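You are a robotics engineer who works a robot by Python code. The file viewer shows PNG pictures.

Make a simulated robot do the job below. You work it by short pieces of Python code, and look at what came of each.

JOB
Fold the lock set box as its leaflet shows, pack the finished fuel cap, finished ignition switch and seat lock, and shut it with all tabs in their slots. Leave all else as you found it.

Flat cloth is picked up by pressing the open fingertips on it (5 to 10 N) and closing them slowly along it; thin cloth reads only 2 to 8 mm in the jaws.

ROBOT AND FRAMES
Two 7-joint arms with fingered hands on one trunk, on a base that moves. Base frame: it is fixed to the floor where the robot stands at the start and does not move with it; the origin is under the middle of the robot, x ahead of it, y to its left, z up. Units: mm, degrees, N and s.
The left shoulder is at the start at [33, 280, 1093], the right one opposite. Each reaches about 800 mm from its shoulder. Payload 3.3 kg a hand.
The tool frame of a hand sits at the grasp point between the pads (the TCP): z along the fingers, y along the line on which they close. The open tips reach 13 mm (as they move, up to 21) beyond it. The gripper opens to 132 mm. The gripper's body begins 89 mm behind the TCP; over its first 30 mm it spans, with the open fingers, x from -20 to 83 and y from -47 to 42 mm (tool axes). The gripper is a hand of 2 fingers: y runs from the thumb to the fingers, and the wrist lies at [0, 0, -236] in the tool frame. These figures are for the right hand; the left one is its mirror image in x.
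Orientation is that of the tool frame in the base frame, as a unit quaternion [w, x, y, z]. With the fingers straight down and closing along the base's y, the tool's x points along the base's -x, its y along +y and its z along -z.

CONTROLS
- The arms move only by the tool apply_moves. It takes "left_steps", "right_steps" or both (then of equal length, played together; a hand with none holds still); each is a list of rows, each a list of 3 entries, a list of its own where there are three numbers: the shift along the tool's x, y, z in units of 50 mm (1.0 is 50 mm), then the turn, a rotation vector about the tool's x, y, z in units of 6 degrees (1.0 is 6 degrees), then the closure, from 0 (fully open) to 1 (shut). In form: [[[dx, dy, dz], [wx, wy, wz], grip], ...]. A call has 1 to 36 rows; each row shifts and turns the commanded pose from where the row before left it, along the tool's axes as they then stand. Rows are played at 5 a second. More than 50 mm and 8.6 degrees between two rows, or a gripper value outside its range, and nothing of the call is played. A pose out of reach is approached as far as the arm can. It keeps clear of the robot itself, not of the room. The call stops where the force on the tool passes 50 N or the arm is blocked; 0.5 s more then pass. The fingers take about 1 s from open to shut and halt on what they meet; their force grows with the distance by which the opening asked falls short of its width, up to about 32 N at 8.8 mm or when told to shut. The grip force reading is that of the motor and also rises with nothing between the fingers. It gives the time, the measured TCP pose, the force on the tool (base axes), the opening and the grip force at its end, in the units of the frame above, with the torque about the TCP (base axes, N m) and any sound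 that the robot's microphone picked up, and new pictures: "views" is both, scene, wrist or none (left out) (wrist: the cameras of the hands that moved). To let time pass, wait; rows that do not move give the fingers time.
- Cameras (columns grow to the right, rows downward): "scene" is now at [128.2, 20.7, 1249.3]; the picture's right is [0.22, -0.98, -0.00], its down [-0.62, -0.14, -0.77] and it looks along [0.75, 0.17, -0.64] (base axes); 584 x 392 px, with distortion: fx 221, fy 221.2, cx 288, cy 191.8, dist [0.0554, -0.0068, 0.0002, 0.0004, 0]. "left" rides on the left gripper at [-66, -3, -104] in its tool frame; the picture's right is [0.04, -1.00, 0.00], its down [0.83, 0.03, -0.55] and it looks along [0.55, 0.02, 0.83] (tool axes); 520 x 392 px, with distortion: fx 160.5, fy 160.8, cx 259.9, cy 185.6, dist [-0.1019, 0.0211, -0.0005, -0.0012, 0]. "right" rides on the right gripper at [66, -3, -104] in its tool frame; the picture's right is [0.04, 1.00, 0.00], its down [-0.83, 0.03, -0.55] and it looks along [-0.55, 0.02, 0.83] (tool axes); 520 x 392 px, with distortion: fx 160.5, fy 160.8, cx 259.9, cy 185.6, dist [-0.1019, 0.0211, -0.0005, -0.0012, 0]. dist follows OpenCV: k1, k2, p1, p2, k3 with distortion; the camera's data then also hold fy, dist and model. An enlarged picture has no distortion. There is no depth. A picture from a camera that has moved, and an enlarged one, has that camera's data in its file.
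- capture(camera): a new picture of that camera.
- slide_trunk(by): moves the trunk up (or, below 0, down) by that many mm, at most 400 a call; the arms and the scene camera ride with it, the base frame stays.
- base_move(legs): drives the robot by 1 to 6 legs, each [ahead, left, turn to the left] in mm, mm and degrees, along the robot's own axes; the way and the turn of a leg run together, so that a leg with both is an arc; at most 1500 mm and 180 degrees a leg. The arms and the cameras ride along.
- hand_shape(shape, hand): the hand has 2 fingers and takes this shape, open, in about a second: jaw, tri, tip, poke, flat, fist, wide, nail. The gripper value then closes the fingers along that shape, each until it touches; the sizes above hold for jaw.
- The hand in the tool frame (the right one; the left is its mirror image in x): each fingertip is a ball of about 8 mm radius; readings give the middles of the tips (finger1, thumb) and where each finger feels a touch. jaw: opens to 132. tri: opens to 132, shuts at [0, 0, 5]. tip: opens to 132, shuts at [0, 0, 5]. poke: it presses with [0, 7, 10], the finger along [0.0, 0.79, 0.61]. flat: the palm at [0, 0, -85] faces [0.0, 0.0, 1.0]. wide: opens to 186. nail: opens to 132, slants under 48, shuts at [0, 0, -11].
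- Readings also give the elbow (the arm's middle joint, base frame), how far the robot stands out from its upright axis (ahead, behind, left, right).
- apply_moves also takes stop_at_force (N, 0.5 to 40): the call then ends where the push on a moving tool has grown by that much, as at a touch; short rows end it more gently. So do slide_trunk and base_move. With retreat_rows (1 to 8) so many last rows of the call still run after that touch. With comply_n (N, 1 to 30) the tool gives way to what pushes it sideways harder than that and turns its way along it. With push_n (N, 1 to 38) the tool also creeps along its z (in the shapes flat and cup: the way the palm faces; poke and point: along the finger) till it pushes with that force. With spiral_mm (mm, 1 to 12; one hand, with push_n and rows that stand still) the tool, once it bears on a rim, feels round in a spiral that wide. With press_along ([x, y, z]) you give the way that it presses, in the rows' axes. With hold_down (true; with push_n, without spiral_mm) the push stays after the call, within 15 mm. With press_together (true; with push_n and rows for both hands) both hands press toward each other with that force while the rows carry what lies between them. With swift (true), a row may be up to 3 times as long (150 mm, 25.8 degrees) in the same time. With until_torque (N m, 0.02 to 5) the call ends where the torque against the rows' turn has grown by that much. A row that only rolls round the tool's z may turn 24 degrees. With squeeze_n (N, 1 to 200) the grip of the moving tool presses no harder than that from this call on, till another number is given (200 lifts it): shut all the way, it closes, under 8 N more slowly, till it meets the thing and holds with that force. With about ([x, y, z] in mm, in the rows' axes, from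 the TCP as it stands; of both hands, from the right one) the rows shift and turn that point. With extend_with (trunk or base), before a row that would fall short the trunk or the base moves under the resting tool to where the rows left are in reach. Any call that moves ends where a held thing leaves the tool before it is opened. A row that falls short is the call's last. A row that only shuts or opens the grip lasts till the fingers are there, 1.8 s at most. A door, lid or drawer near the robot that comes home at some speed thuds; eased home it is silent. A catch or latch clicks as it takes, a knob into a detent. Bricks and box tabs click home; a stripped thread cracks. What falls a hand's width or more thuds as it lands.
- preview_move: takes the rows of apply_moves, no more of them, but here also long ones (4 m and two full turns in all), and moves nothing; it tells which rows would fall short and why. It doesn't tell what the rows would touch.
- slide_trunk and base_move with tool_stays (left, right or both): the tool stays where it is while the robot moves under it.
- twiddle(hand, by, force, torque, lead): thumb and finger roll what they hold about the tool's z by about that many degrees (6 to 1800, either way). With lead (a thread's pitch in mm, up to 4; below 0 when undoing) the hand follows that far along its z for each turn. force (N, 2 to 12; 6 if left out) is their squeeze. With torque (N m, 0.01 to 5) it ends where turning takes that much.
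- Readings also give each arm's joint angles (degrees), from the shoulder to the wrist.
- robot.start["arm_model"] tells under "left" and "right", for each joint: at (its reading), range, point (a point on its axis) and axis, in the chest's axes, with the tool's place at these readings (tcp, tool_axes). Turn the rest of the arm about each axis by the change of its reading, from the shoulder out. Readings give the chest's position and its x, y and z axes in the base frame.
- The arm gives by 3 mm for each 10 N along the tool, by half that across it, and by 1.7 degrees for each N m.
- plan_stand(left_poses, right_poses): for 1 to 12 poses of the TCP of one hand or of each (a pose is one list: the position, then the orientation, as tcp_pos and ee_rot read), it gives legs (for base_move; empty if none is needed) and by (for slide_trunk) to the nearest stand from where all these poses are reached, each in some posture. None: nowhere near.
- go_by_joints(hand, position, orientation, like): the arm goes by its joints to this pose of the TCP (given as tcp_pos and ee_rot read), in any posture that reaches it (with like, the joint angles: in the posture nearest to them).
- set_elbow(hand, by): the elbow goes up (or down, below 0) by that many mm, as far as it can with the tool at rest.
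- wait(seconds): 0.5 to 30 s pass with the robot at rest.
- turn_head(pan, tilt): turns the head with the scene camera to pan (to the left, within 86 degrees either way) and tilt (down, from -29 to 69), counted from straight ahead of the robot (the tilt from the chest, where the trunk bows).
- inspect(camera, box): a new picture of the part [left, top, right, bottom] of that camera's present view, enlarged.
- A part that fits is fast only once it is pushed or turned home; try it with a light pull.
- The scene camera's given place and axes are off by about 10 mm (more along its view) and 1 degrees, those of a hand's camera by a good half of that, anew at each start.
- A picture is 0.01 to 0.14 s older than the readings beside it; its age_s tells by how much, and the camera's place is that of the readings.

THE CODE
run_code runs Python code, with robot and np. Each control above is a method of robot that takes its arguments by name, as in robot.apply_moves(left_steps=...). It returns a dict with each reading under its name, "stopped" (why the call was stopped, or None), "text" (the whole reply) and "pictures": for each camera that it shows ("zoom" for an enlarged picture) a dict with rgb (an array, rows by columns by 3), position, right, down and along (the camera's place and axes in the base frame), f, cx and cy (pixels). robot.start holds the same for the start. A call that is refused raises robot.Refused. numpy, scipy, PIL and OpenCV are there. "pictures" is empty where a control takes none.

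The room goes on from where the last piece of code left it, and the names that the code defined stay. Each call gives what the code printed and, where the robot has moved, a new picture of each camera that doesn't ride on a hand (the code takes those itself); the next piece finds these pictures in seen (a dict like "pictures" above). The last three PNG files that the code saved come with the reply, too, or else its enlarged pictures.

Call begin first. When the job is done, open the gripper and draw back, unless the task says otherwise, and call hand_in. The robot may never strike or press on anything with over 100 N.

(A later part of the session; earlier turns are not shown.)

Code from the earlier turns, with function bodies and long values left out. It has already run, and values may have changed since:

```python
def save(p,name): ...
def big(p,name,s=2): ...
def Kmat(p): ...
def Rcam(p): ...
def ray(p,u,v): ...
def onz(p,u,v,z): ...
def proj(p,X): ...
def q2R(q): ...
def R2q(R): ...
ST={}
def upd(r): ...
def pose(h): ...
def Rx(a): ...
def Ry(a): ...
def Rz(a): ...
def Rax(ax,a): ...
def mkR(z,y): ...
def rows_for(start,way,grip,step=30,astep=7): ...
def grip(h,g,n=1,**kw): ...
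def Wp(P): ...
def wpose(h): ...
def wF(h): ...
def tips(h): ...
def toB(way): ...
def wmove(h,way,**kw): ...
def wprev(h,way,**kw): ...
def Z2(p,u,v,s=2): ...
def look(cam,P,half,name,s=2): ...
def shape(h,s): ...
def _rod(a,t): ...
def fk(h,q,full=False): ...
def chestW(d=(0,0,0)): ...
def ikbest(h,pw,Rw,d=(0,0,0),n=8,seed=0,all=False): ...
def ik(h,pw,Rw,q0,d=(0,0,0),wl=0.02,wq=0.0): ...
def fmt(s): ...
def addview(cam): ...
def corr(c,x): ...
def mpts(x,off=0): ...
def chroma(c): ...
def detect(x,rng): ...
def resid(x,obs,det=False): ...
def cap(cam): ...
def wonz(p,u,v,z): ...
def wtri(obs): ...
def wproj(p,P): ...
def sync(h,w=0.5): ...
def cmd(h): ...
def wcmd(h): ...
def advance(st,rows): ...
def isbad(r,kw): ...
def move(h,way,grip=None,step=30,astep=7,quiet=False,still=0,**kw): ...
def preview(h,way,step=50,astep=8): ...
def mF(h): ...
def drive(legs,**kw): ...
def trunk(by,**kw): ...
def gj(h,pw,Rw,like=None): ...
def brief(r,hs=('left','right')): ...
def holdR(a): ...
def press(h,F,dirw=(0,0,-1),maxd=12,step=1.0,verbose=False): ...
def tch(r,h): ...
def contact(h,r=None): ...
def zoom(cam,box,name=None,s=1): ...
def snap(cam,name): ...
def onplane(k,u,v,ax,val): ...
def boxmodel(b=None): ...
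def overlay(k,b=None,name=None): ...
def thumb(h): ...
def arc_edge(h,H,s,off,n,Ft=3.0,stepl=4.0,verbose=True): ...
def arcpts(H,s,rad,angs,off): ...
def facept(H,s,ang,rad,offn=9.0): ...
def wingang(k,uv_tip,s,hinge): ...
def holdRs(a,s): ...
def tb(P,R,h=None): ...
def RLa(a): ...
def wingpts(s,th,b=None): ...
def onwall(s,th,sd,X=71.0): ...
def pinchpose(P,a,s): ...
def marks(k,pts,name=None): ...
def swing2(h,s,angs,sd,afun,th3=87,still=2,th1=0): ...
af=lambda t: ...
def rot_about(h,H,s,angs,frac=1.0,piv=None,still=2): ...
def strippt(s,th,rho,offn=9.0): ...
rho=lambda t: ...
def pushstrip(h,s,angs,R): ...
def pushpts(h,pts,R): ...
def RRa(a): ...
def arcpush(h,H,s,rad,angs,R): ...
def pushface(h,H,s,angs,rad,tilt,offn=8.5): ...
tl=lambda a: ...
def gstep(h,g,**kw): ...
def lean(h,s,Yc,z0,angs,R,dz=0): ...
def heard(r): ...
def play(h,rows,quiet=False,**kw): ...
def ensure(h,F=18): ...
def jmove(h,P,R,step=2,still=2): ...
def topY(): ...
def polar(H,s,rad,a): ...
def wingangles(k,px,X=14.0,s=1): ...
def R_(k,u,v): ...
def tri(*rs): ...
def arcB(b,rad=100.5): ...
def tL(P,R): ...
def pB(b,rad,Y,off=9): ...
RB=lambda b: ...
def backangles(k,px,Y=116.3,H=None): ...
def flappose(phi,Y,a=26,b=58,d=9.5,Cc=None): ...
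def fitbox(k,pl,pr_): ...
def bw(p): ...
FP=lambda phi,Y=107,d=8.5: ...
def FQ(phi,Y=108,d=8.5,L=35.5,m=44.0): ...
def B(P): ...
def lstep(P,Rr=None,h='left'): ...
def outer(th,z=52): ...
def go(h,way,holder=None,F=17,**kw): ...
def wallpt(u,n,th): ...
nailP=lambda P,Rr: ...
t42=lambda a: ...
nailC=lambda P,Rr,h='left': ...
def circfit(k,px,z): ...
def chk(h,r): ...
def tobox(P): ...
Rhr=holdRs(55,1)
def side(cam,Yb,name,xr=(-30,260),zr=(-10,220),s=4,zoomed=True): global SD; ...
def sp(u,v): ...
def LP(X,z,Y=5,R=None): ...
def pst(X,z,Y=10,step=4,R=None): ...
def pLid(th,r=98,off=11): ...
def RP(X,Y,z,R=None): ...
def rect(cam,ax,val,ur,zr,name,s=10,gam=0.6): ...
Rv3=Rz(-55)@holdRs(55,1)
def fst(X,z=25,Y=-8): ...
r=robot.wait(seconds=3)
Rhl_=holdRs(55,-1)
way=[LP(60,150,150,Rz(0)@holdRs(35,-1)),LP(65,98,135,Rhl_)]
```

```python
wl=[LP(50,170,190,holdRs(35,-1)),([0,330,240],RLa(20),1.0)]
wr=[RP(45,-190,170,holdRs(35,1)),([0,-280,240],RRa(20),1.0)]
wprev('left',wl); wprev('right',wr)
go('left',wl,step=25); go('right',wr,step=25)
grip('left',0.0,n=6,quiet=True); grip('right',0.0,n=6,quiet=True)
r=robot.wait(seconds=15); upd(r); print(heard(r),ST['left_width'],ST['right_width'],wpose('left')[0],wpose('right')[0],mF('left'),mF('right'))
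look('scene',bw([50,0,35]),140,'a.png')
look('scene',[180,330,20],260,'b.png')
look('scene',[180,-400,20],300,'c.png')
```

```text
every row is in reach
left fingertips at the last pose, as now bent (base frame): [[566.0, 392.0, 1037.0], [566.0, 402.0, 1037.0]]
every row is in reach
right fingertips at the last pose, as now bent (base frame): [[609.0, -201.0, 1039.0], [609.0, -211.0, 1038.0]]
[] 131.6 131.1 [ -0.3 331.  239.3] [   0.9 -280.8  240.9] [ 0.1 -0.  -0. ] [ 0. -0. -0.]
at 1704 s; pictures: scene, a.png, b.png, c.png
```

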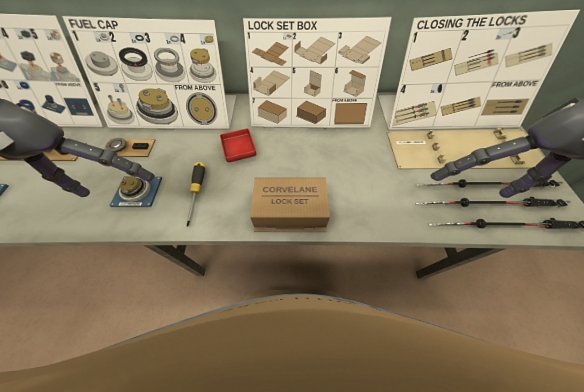

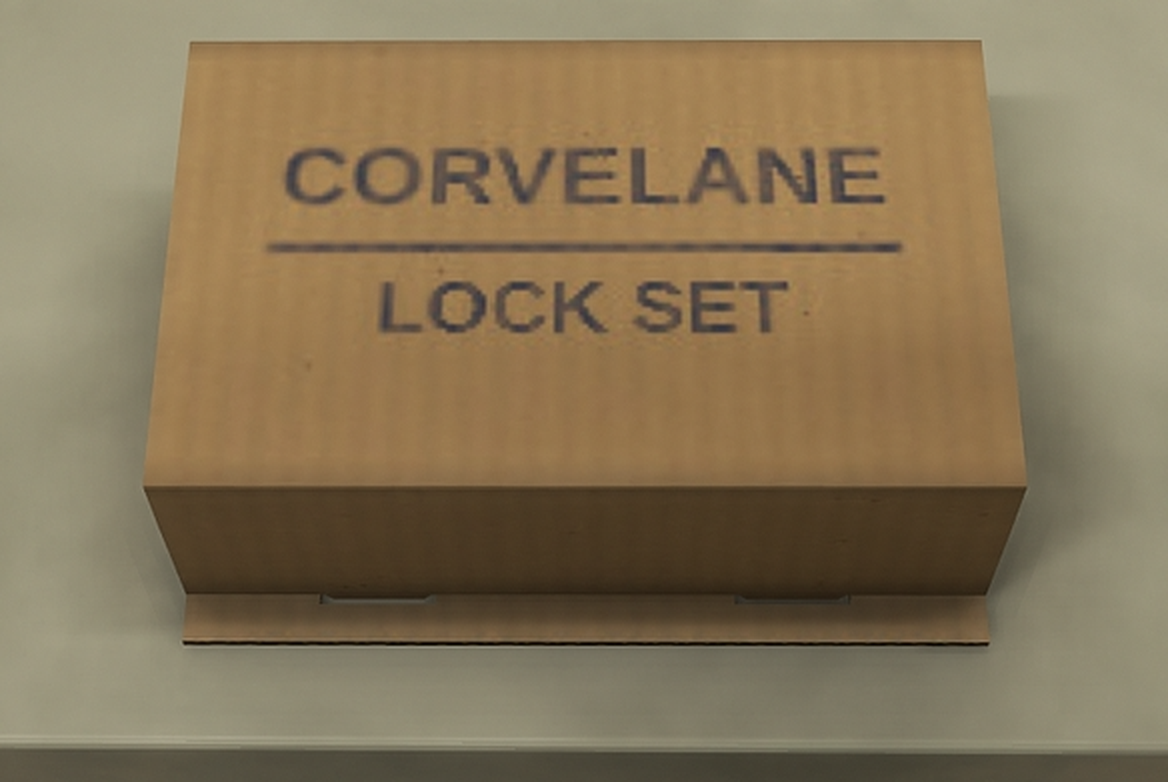

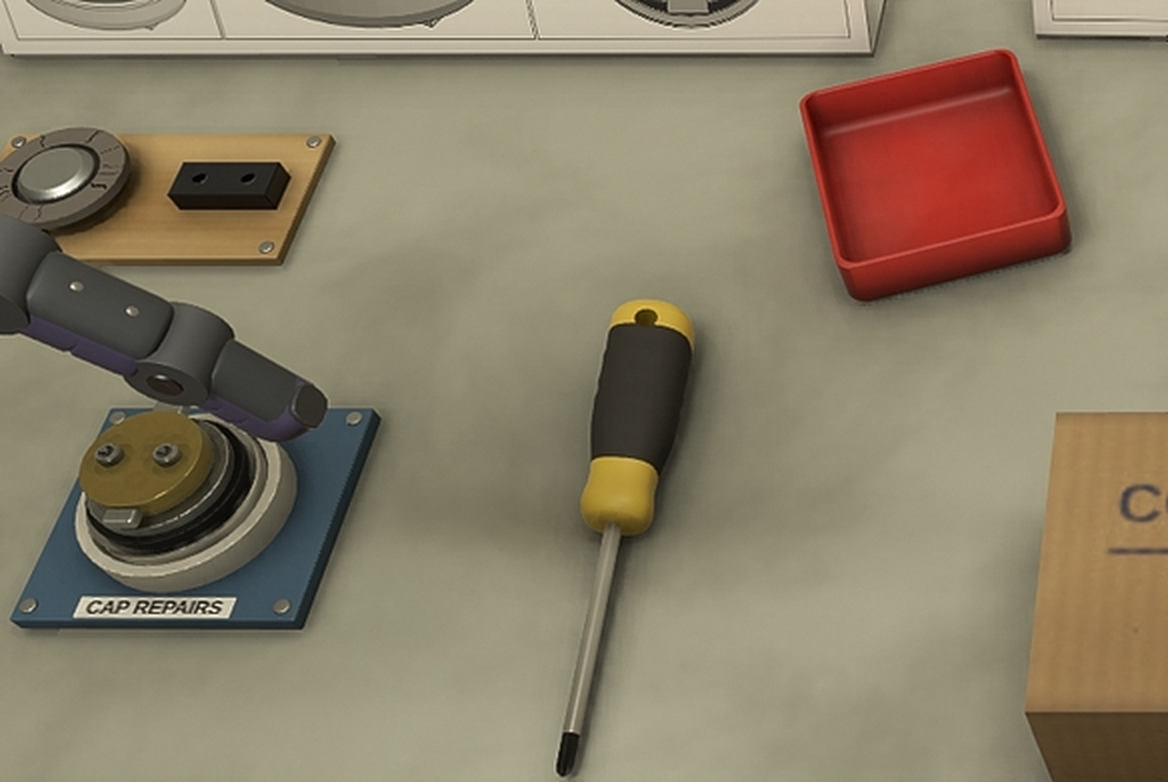

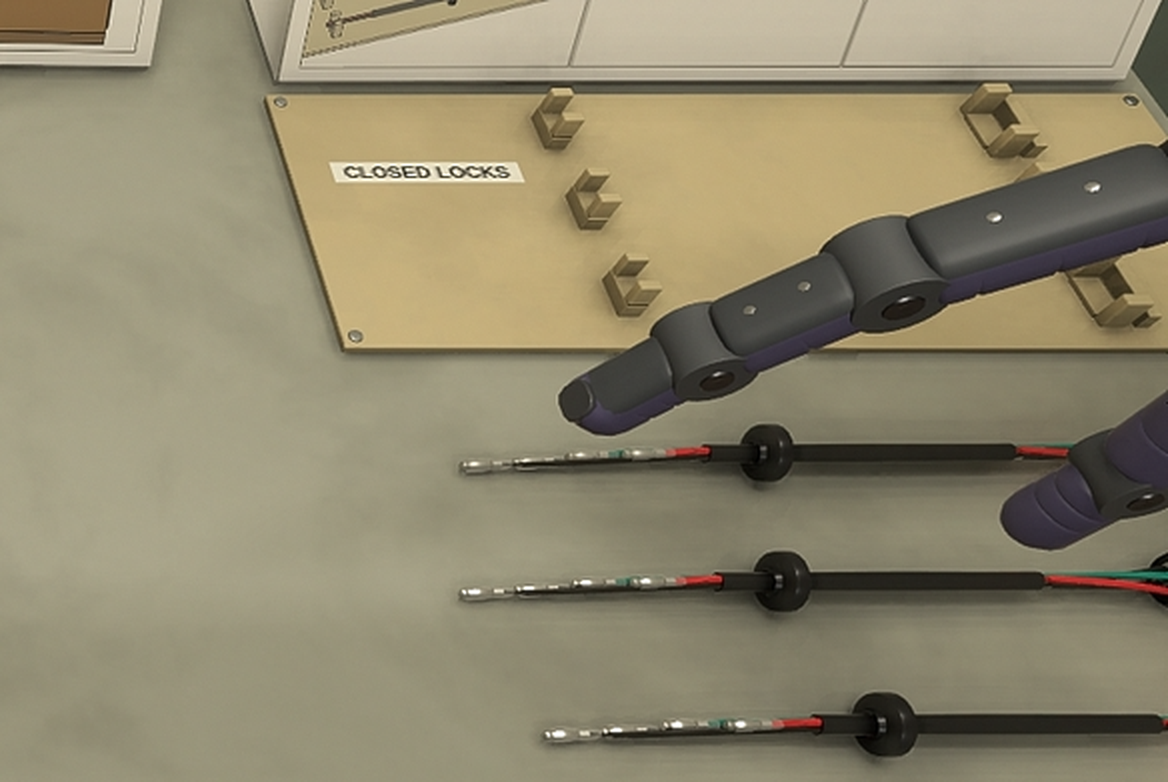

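Request:
hand_in()

```text
Handed in.
```

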